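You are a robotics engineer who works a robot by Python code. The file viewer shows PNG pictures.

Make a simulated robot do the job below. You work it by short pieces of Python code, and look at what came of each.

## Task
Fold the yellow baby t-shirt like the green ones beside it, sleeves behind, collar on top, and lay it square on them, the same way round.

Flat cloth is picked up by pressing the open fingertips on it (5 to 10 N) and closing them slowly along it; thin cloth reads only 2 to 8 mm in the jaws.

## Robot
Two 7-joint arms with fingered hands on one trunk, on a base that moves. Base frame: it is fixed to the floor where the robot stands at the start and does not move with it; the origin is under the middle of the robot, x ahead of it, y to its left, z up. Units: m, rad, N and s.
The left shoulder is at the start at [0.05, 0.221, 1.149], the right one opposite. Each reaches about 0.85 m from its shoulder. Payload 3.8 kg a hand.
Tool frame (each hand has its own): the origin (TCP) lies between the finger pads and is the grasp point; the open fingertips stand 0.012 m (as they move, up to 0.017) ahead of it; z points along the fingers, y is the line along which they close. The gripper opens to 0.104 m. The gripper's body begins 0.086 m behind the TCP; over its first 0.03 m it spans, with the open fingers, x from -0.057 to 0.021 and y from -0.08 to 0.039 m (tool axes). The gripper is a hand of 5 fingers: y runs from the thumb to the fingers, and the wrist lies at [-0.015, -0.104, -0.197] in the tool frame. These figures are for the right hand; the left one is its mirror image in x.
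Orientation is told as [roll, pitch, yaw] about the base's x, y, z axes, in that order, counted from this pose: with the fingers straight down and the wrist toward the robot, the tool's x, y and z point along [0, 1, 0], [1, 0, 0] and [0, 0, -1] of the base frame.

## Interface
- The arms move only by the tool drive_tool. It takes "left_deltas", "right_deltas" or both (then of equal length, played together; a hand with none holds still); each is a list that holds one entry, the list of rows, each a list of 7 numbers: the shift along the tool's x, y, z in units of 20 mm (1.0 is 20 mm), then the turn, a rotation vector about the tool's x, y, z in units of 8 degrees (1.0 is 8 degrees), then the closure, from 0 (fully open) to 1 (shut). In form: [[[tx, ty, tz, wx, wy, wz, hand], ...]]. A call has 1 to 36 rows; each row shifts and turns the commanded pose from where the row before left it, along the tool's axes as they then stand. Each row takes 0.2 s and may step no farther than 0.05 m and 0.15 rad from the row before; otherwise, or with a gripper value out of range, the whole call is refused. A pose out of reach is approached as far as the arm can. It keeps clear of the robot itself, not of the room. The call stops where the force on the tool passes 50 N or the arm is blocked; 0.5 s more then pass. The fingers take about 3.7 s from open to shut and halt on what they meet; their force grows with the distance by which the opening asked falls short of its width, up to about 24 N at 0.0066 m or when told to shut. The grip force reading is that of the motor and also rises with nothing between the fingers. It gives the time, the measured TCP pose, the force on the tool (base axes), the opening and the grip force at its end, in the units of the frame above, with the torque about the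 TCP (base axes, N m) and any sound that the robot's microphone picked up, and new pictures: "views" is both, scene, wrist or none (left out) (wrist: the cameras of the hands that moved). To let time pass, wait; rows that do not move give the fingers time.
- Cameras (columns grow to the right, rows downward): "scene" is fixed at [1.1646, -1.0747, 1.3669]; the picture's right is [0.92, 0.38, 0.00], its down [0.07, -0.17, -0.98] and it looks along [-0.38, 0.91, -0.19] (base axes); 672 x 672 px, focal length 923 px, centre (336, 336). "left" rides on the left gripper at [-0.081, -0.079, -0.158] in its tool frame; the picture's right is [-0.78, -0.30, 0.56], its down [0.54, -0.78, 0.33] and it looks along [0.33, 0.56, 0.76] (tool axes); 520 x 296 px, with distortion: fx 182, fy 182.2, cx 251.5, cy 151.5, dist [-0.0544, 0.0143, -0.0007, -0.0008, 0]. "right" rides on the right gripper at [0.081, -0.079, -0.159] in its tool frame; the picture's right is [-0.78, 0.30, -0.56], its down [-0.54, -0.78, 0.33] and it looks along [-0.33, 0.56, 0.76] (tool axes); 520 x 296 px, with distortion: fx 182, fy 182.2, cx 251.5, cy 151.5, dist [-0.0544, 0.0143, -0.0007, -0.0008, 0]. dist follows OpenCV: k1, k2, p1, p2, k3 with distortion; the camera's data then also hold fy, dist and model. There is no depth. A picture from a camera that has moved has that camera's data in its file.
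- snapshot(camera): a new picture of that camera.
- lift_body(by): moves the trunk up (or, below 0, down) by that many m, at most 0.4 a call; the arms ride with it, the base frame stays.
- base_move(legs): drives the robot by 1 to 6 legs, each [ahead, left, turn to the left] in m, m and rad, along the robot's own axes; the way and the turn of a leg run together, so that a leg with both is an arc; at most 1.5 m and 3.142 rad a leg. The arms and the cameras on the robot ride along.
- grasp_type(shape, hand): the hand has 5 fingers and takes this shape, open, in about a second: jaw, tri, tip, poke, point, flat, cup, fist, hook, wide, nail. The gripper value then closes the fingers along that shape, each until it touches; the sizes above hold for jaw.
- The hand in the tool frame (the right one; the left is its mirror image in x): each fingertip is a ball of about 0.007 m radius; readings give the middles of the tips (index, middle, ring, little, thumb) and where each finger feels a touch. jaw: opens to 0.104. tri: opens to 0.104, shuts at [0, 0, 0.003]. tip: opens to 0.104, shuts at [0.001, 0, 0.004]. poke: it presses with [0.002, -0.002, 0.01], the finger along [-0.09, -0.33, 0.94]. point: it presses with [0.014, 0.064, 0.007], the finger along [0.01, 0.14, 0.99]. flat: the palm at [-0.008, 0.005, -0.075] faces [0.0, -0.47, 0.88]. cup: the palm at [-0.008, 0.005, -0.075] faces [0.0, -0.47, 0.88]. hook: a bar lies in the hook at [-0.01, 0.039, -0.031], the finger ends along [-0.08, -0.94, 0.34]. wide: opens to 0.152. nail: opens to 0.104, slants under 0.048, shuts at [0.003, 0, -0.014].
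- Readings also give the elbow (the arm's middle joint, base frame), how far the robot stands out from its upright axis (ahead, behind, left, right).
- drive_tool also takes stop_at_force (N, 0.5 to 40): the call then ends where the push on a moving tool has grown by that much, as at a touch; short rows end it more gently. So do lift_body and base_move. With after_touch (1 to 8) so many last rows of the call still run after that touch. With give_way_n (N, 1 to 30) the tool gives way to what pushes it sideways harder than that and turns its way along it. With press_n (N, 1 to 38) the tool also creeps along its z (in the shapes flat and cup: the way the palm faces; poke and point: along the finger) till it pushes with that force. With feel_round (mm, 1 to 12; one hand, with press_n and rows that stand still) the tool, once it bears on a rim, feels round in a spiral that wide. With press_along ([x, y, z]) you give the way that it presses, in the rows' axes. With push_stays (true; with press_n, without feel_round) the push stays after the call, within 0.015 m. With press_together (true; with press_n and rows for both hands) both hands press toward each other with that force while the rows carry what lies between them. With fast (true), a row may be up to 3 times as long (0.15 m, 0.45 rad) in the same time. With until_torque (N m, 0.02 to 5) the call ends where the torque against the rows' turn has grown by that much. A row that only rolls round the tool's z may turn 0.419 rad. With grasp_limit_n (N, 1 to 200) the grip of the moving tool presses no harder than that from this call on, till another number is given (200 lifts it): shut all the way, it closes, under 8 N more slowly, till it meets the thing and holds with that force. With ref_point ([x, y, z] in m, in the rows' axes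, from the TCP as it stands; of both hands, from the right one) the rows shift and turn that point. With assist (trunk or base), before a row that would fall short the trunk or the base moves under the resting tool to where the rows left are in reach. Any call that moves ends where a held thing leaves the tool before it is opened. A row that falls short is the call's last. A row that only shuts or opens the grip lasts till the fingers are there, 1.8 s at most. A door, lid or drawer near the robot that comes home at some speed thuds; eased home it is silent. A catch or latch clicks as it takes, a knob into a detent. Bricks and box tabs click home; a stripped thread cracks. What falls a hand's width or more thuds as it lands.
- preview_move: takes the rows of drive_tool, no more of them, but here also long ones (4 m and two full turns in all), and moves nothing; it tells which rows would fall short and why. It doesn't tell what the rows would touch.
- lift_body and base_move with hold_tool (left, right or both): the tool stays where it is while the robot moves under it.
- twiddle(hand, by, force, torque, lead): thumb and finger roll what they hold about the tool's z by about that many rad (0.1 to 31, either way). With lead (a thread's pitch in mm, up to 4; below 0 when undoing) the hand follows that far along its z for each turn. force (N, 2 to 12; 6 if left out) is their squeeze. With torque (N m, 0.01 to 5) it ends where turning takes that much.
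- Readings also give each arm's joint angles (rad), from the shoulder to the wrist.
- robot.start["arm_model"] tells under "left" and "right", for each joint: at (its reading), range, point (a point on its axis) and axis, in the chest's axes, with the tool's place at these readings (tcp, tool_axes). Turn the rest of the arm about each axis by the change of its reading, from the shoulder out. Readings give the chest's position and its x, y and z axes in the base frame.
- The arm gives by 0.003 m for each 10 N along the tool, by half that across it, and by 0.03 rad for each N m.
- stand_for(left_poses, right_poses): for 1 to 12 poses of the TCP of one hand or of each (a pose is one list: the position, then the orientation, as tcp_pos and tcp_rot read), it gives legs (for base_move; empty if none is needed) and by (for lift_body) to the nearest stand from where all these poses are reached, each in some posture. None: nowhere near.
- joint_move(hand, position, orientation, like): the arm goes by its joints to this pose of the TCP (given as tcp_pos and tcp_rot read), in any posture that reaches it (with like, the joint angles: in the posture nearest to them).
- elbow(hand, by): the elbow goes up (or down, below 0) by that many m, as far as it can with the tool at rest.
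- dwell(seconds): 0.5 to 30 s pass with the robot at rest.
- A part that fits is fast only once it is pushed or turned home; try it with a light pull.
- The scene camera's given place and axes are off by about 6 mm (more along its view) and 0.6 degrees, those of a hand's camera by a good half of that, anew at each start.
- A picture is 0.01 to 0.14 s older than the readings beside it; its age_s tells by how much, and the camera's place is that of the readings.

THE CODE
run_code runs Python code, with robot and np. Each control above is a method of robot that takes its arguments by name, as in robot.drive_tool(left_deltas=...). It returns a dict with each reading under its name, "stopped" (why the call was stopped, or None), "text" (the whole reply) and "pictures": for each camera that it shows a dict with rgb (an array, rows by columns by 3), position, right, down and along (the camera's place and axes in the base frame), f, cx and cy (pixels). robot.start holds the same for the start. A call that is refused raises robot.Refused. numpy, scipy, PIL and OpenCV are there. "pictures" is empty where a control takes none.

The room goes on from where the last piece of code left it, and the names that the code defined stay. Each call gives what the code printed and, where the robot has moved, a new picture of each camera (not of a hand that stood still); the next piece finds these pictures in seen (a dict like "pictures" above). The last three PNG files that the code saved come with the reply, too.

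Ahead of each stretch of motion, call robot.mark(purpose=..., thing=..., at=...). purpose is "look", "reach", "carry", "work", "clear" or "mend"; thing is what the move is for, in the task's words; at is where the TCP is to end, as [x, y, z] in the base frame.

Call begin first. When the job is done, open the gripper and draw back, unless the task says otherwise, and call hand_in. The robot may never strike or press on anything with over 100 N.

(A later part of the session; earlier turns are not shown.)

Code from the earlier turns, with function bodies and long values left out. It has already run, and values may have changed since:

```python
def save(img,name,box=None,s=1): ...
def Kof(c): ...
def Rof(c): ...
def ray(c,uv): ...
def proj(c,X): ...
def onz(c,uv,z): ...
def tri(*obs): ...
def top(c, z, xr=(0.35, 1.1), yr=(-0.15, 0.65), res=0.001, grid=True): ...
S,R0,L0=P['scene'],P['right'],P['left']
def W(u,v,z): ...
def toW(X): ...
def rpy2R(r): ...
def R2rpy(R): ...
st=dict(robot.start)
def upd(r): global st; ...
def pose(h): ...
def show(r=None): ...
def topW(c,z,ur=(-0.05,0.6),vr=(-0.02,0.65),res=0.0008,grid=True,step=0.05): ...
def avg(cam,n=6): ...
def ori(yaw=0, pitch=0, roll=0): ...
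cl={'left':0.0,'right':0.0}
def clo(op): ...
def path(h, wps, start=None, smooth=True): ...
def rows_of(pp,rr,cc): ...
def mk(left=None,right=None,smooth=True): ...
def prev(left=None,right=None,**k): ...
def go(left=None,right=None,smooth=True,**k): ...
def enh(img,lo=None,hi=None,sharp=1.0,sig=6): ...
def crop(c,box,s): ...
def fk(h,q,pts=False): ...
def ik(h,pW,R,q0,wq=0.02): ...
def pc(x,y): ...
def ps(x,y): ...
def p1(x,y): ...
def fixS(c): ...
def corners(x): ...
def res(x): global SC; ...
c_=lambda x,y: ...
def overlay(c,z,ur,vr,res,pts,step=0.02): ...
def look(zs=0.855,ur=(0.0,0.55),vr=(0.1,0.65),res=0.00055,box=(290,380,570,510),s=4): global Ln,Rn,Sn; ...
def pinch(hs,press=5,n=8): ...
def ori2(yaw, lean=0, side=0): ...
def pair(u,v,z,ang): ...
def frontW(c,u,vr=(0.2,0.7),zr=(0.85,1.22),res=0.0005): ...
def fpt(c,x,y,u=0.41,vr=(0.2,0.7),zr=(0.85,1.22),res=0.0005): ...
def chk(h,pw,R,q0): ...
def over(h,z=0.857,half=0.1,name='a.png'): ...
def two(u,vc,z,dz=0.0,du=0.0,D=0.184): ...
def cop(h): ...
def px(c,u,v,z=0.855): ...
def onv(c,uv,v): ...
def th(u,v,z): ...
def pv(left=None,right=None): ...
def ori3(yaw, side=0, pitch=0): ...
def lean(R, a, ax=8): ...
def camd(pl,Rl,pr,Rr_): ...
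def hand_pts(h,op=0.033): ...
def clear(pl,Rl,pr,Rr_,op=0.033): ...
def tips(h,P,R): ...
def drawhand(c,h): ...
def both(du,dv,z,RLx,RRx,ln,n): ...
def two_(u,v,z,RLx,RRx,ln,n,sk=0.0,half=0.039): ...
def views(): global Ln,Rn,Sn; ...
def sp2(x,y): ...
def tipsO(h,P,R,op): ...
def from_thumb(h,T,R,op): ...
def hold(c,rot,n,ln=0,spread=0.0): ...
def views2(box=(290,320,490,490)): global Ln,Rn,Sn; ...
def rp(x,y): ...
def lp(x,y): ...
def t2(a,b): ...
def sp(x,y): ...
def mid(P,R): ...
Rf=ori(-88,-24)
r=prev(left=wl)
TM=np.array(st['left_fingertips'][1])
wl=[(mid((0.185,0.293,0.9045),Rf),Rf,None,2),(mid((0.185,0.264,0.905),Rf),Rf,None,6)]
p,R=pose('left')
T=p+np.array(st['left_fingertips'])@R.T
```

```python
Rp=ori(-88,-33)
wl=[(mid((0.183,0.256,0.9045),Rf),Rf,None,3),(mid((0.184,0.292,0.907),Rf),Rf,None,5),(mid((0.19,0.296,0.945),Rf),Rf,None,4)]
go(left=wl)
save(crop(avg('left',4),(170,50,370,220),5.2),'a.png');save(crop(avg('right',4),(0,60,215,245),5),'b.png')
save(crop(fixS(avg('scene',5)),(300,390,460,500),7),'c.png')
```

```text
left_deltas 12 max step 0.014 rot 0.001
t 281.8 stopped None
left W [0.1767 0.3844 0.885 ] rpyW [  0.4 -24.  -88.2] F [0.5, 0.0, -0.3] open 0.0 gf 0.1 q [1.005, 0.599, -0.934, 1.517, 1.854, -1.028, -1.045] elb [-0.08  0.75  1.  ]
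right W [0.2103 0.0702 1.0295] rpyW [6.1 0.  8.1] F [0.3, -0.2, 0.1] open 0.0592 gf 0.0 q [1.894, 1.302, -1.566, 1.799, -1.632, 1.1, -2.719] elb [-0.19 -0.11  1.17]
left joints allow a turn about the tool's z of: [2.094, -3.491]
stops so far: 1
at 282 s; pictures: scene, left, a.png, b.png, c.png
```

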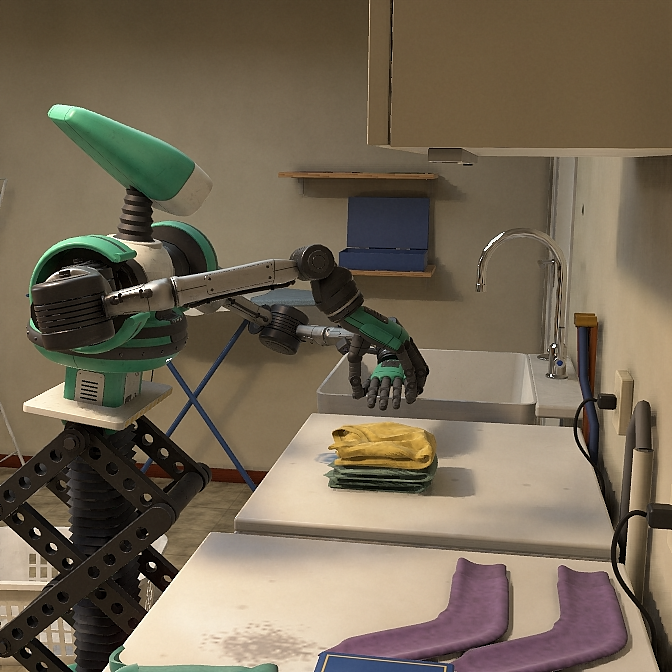

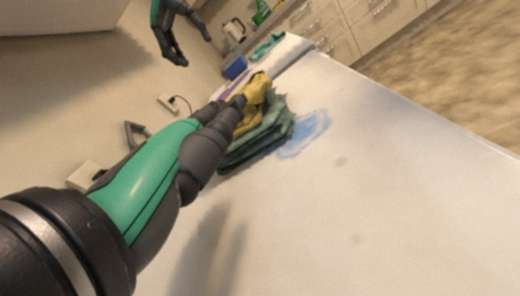

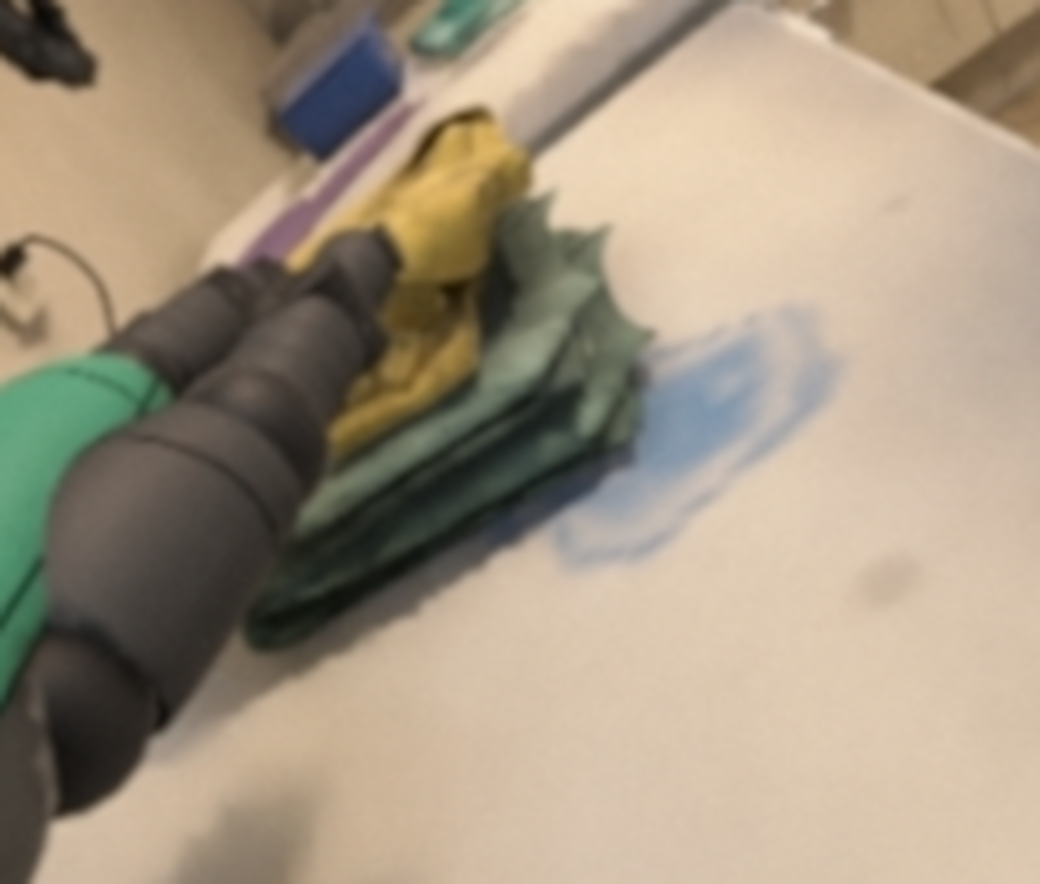

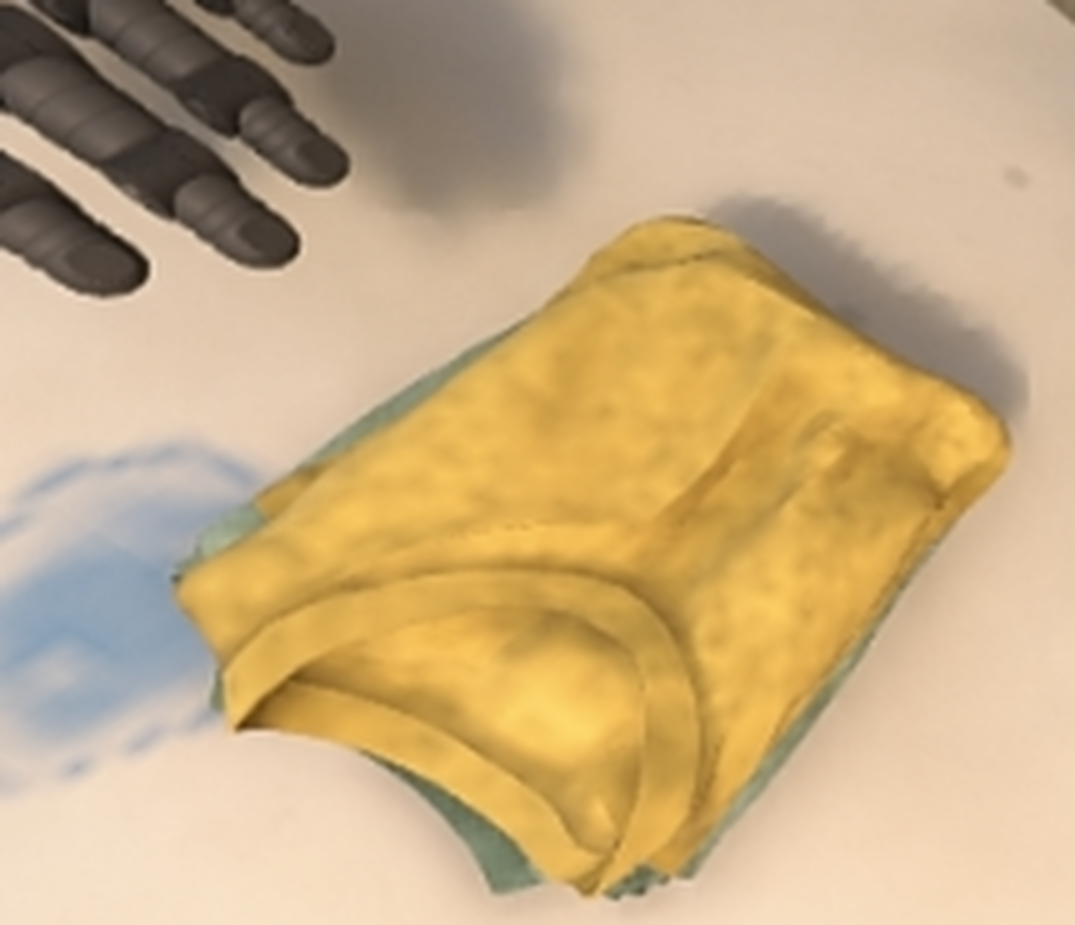

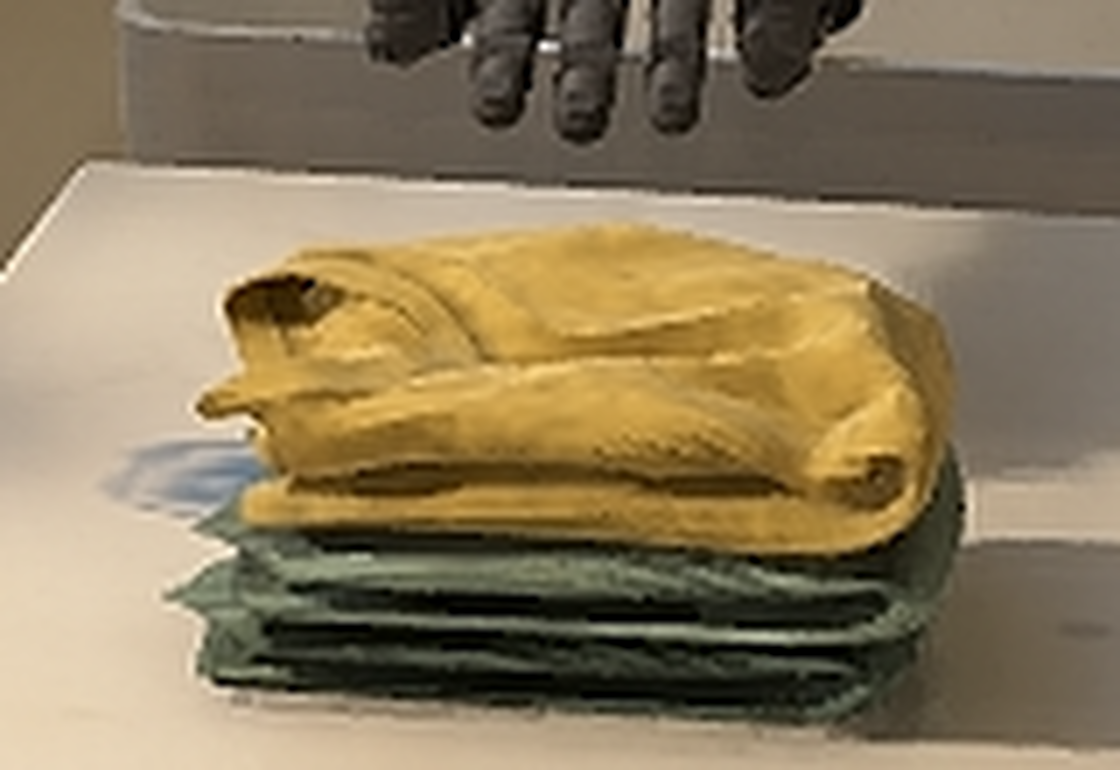

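```python
Rp=ori(-88,-29)
robot.mark(purpose='work',thing='press the folded yellow t-shirt flat on the stack',at=W(*mid((0.205,0.158,0.89),Rp)).tolist())
wl=[(mid((0.20,0.22,0.958),Rp),Rp,None,4),(mid((0.205,0.150,0.945),Rp),Rp,None,5)]
wd=[(mid((0.205,0.156,0.915),Rp),Rp,None,5),(mid((0.205,0.158,0.884),Rp),Rp,None,7)]
r=prev(left=wl+wd)
if 'every row is in reach' in r['text']:
    go(left=wl)
    r=go(left=wd,stop_at_force=3)
    p,R=pose('left');T=p+np.array(st['left_fingertips'])@R.T;print(toW(T).round(3))
    save(crop(avg('right',4),(0,60,215,245),5),'b.png')
    save(crop(fixS(avg('scene',5)),(300,390,460,500),7),'c.png')
```

```text
left_deltas 21 max step 0.023 rot 0.022
every row is in reach
left fingertips at the last pose, as now bent (base frame): [[0.689, 0.283, 0.882], [0.712, 0.278, 0.883], [0.731, 0.293, 0.882], [0.747, 0.323, 0.884], [0.649, 0.319, 0.883]]
left_deltas 9 max step 0.023 rot 0.022
t 284.2 stopped None
left W [0.1923 0.2333 0.875 ] rpyW [ -0.1 -28.6 -88.1] F [0.4, 0.1, -0.3] open 0.0 gf 0.0 q [1.075, 0.197, -1.019, 1.203, 1.766, -0.89, -1.051] elb [-0.05  0.64  0.99]
right W [0.2103 0.0704 1.0297] rpyW [6.1 0.  8.1] F [-0.1, -0.2, 0.1] open 0.0592 gf 0.1 q [1.894, 1.302, -1.566, 1.799, -1.632, 1.1, -2.719] elb [-0.19 -0.11  1.17]
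left joints allow a turn about the tool's z of: [0.873, -0.349]
stops so far: 1
left_deltas 12 max step 0.006 rot 0.002
t 286.5 stopped stopped in row 8 (left hand): the force on the tool changed by as much as was asked; the commanded pose now lies on the row's line, as far along as the tool got
left W [0.1915 0.2384 0.8417] rpyW [ -0.  -29.1 -87.7] F [0.0, -0.1, 1.7] open 0.0 gf 0.1 q [1.012, 0.188, -1.0, 1.159, 1.775, -0.88, -1.143] elb [-0.06  0.64  0.97]
right W [0.2102 0.0702 1.0296] rpyW [6.1 0.  8.1] F [0.0, -0.2, 0.2] open 0.0592 gf 0.1 q [1.894, 1.302, -1.566, 1.799, -1.632, 1.098, -2.719] elb [-0.19 -0.11  1.17]
left joints allow a turn about the tool's z of: [0.698, -0.349]
stops so far: 1
stopped in row 8 (left hand): the force on the tool changed by as much as was asked; the commanded pose now lies on the row's line, as far along as the tool got
[[0.182 0.166 0.91 ]
 [0.205 0.156 0.91 ]
 [0.227 0.167 0.91 ]
 [0.248 0.193 0.911]
 [0.151 0.211 0.91 ]]
at 286 s; pictures: scene, left, b.png, c.png
```

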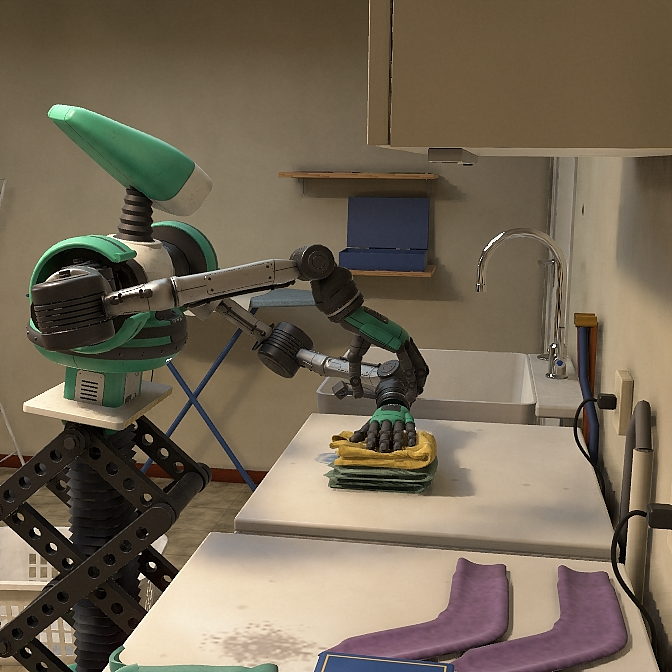

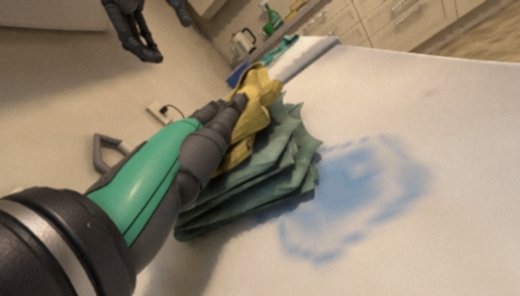

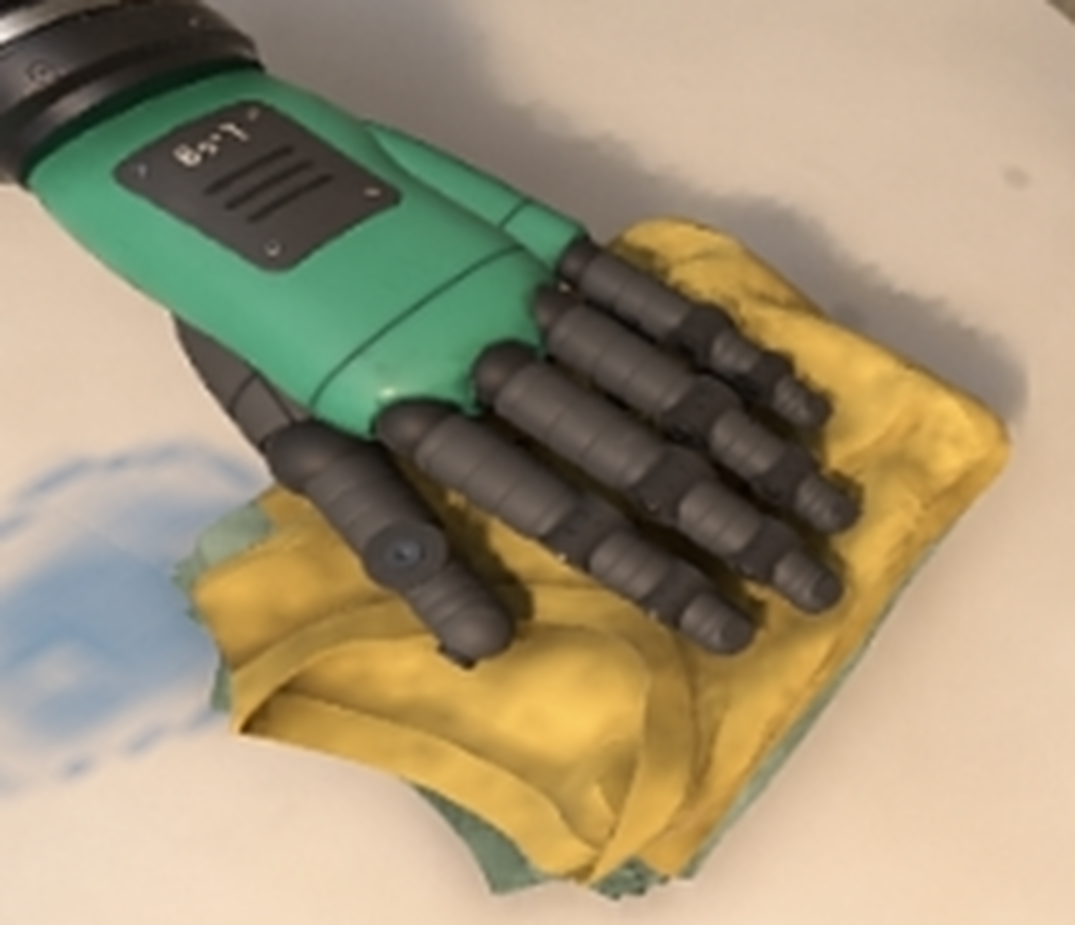

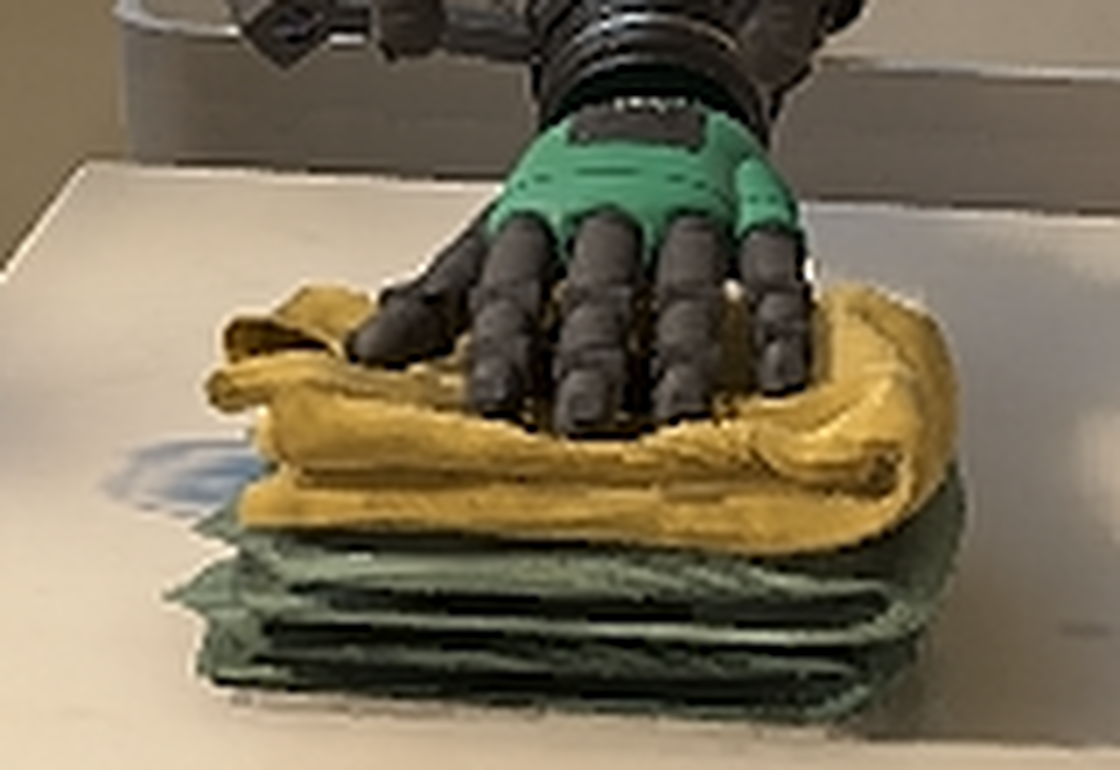

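```python
P=toW(pose('left')[0])
go(left=[(tuple(P+[0,0.005,-0.001]),None,None,3),(None,None,None,2)],press_n=5)
P=toW(pose('left')[0])
robot.mark(purpose='clear',thing='folded yellow t-shirt on the green stack',at=W(0.13,0.42,1.03).tolist())
wl=[(tuple(P+[0,0.001,0.02]),None,None,4),(tuple(P+[0,0.006,0.065]),None,None,4),((0.17,0.33,0.99),ori(-55,-14),None,6),((0.15,0.40,1.04),ori(-20,0),None,6)]
r=prev(left=wl)
if 'every row is in reach' in r['text']:
    go(left=wl)
    look(zs=0.905,ur=(0.05,0.33),vr=(0.07,0.35),res=0.00028,box=(300,390,460,500),s=7)
```

```text
left_deltas 5 max step 0.003 rot 0.0
t 287.6 stopped None
left W [0.1918 0.2435 0.8389] rpyW [ -0.  -29.1 -87.7] F [-0.7, -1.6, 3.6] open 0.0 gf 0.1 q [1.005, 0.197, -0.995, 1.161, 1.777, -0.885, -1.155] elb [-0.06  0.64  0.97]
right W [0.2098 0.0699 1.0298] rpyW [ 6.1 -0.1  8.1] F [-0.2, -0.2, 0.1] open 0.0592 gf 0.0 q [1.894, 1.302, -1.566, 1.799, -1.632, 1.098, -2.719] elb [-0.19 -0.11  1.17]
left_mean force: [-0.01, -1.8, 3.33]
right_mean force: [-0.03, -0.19, 0.1]
left joints allow a turn about the tool's z of: [0.698, -0.524]
stops so far: 1
left_deltas 20 max step 0.023 rot 0.109
every row is in reach
left fingertips at the last pose, as now bent (base frame): [[0.698, 0.479, 1.063], [0.711, 0.499, 1.058], [0.705, 0.522, 1.062], [0.687, 0.547, 1.075], [0.656, 0.456, 1.086]]
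left_deltas 20 max step 0.023 rot 0.109
t 292.4 stopped None
left W [0.1504 0.4013 1.0382] rpyW [  0.    0.1 -20.2] F [0.7, 0.2, -0.4] open 0.096 gf 0.0 q [1.497, 0.569, -1.086, 1.988, 1.012, -1.599, 0.897] elb [-0.03  0.74  1.11]
right W [0.2102 0.0704 1.0298] rpyW [6.1 0.  8.1] F [-0.1, -0.2, 0.2] open 0.0592 gf 0.1 q [1.895, 1.302, -1.566, 1.799, -1.632, 1.1, -2.719] elb [-0.19 -0.11  1.17]
left joints allow a turn about the tool's z of: [3.316, -2.618]
stops so far: 1
at 292 s; pictures: scene, left, a.png, b.png, c.png
```

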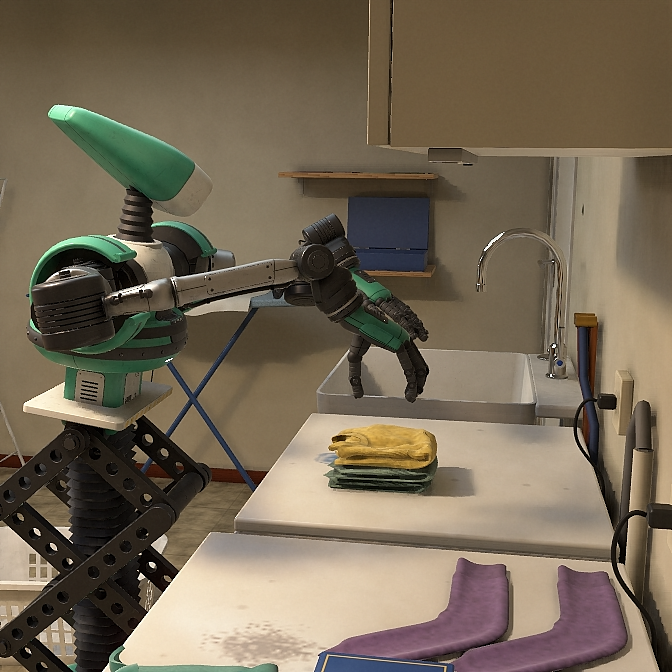

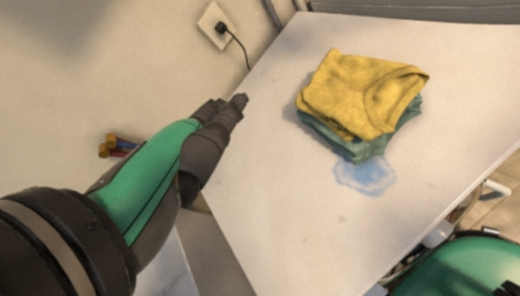

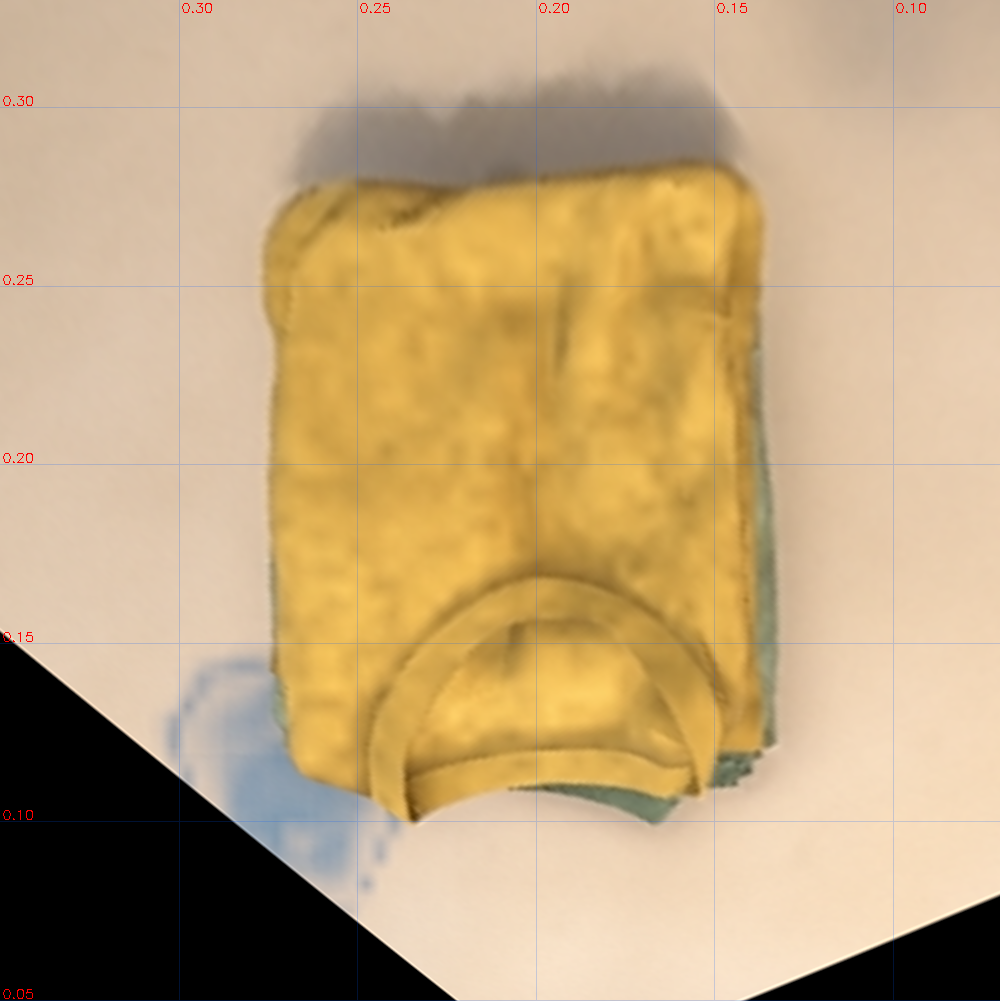

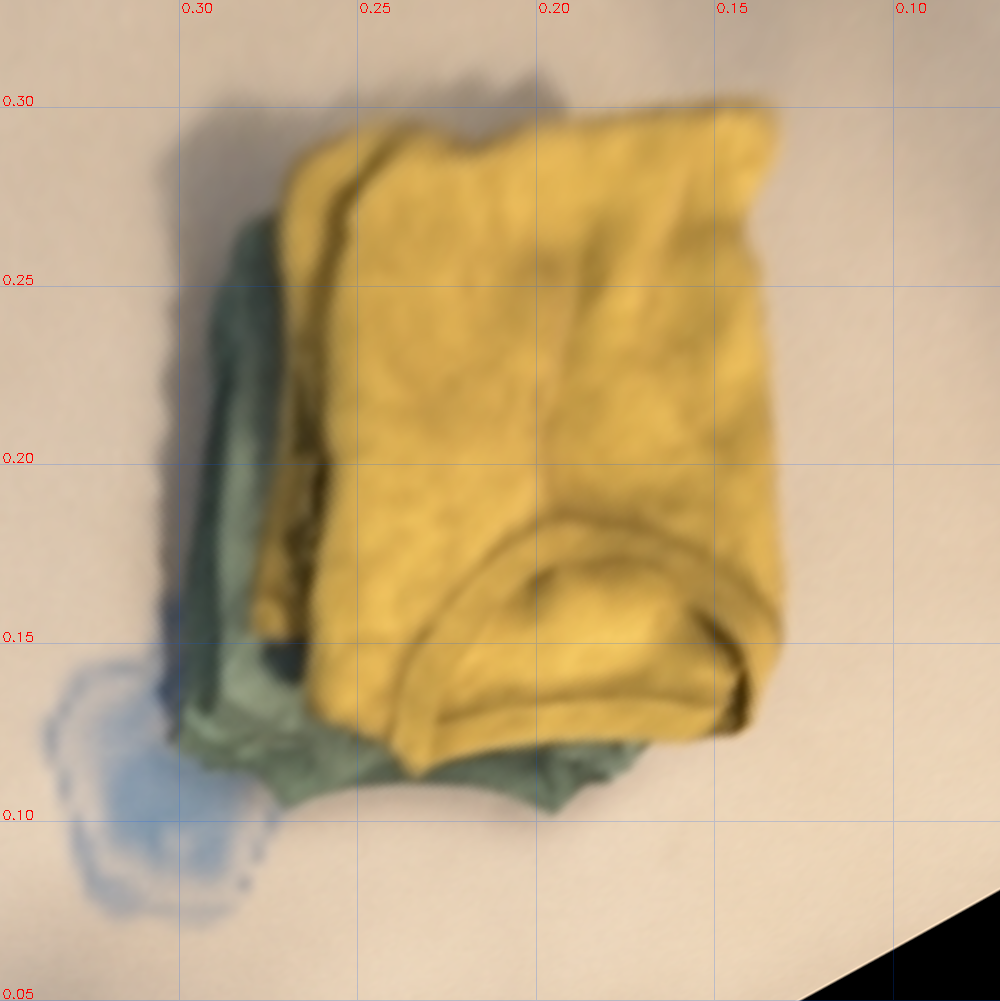

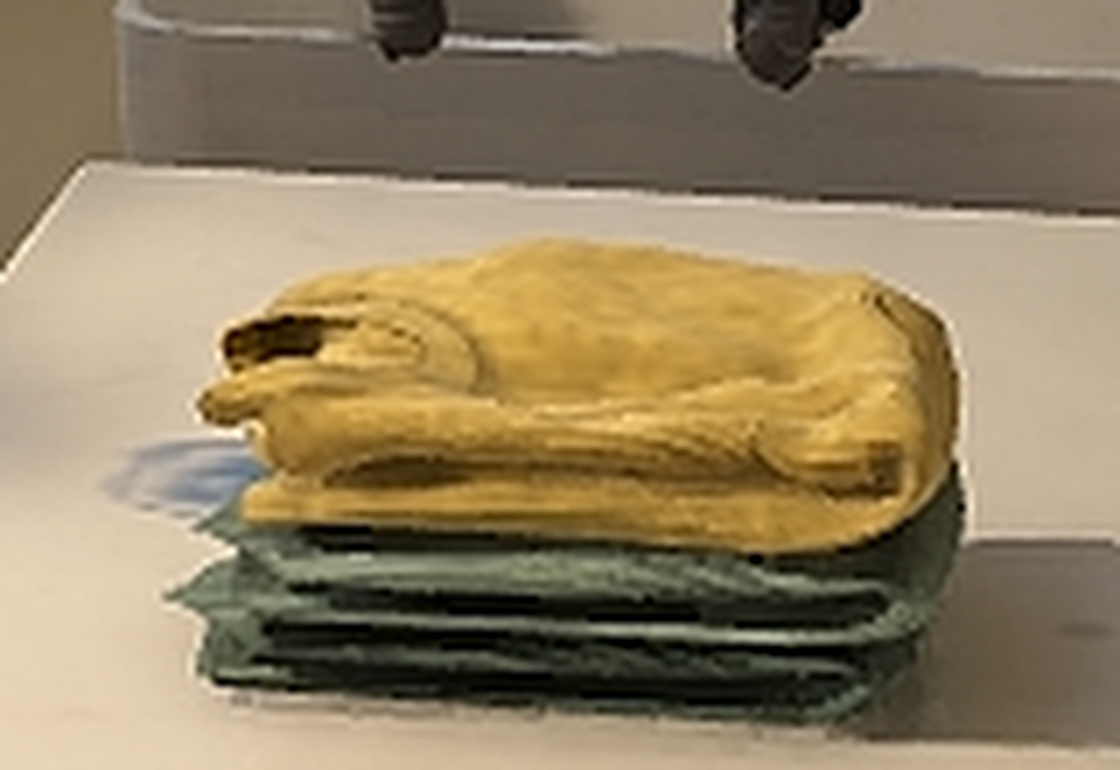

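```python
robot.mark(purpose='clear',thing='folded yellow t-shirt on the green stack',at=W(0.12,0.04,1.07).tolist())
wr=[((0.12,0.04,1.07),ori(5),0.0,9)]
r=prev(right=wr)
if 'every row is in reach' in r['text']: go(right=wr)
Sn=fixS(avg('scene',5));Rn=avg('right',4)
save(np.hstack([S['rgb'],Sn['rgb']]),'a.png')
save(np.hstack([topW(R0,0.885,(0.06,0.32),(0.09,0.33),0.00035,step=0.02),topW(Rn,0.905,(0.06,0.32),(0.09,0.33),0.00035,step=0.02)]),'b.png')
def sp(x,y): return (300+x/7,390+y/7)
print(onv(Sn,sp(550,238),0.25),onv(Sn,sp(600,410),0.16))
```

```text
right_deltas 9 max step 0.011 rot 0.013
every row is in reach
right fingertips at the last pose, as now bent (base frame): [[0.689, 0.161, 1.066], [0.695, 0.145, 1.066], [0.7, 0.128, 1.07], [0.707, 0.115, 1.082], [0.62, 0.132, 1.067]]
right_deltas 9 max step 0.011 rot 0.013
t 294.6 stopped None
left W [0.1502 0.4008 1.0382] rpyW [  0.1   0.  -20.3] F [0.7, 0.1, -0.2] open 0.096 gf 0.0 q [1.497, 0.569, -1.086, 1.986, 1.012, -1.597, 0.895] elb [-0.03  0.74  1.11]
right W [0.1201 0.0398 1.0699] rpyW [-0.1 -0.1  4.9] F [0.4, -0.2, 0.0] open 0.104 gf 0.0 q [1.969, 1.559, -1.457, 2.105, -1.674, 1.311, -2.658] elb [-0.26 -0.13  1.16]
right joints allow a turn about the tool's z of: [2.793, -0.175]
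stops so far: 1
[0.185 0.25  0.927] [0.207 0.16  0.913]
at 295 s; pictures: scene, right, a.png, b.png
```

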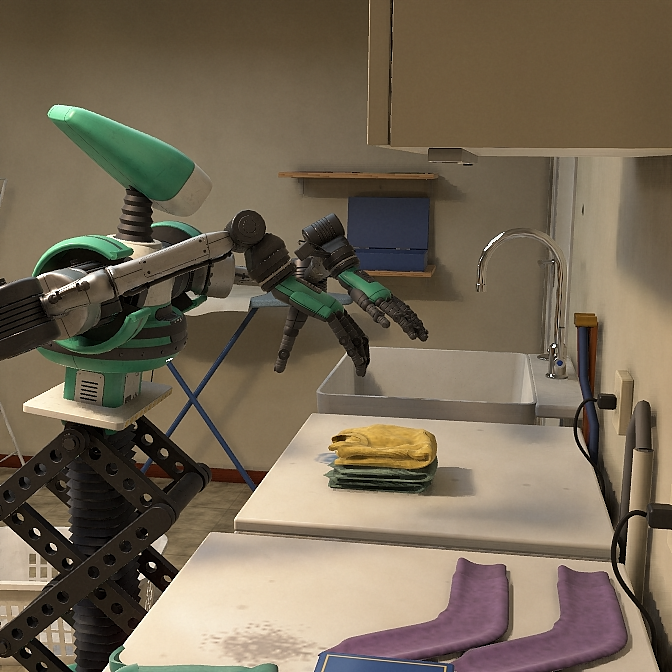

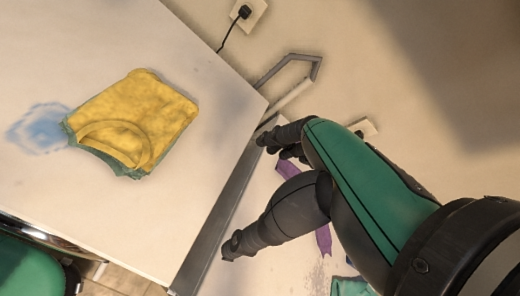

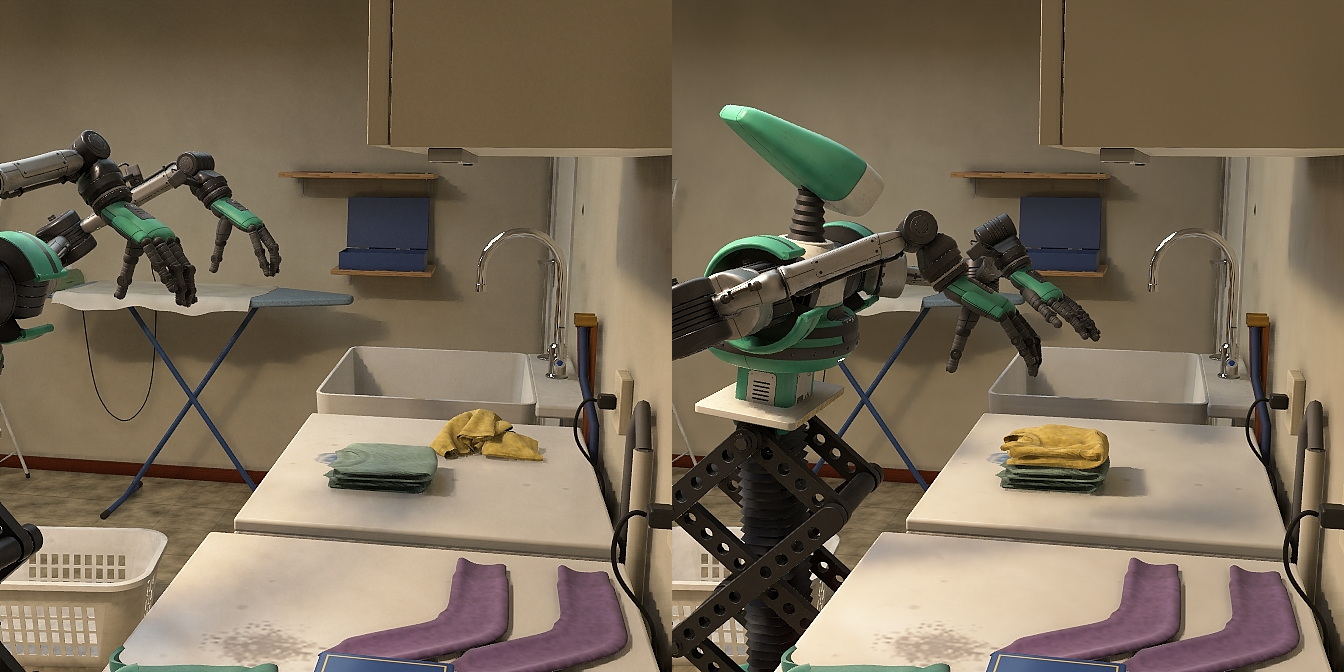

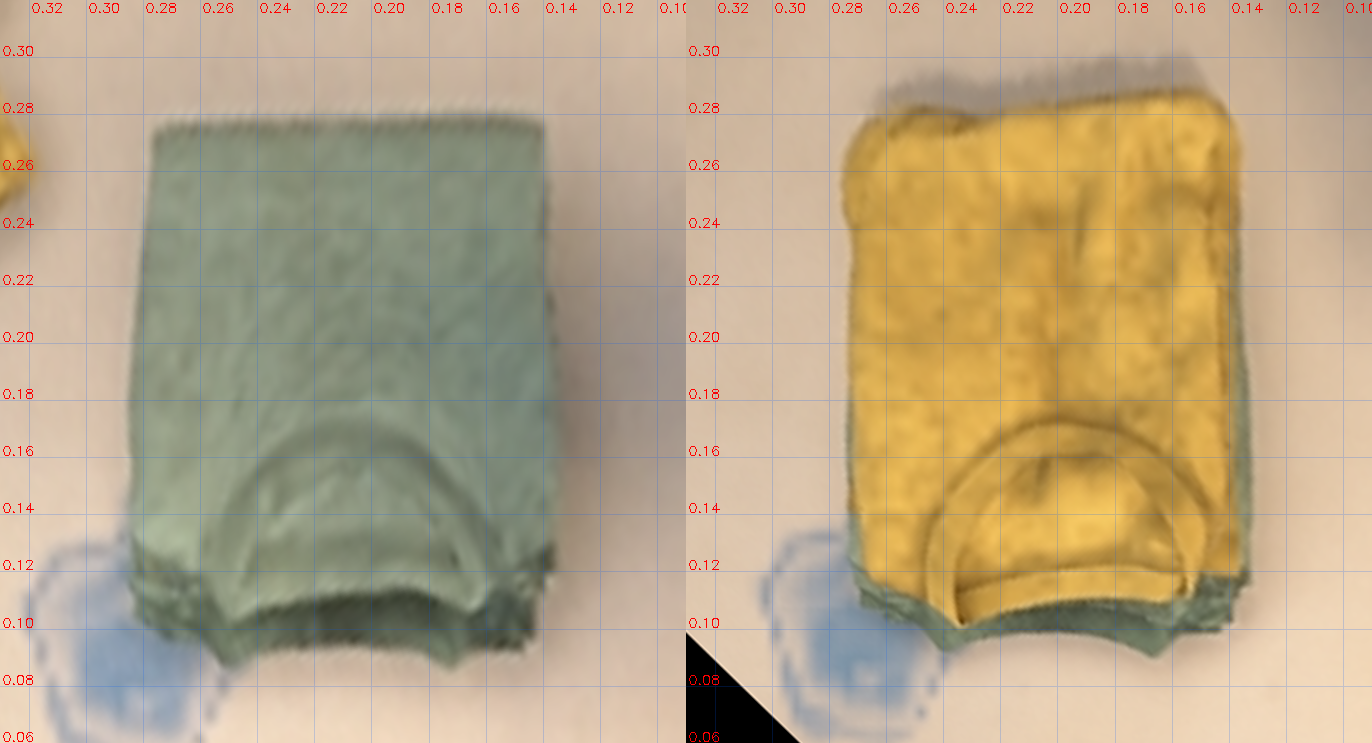

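Request:
hand_in()

```text
Handed in.
```

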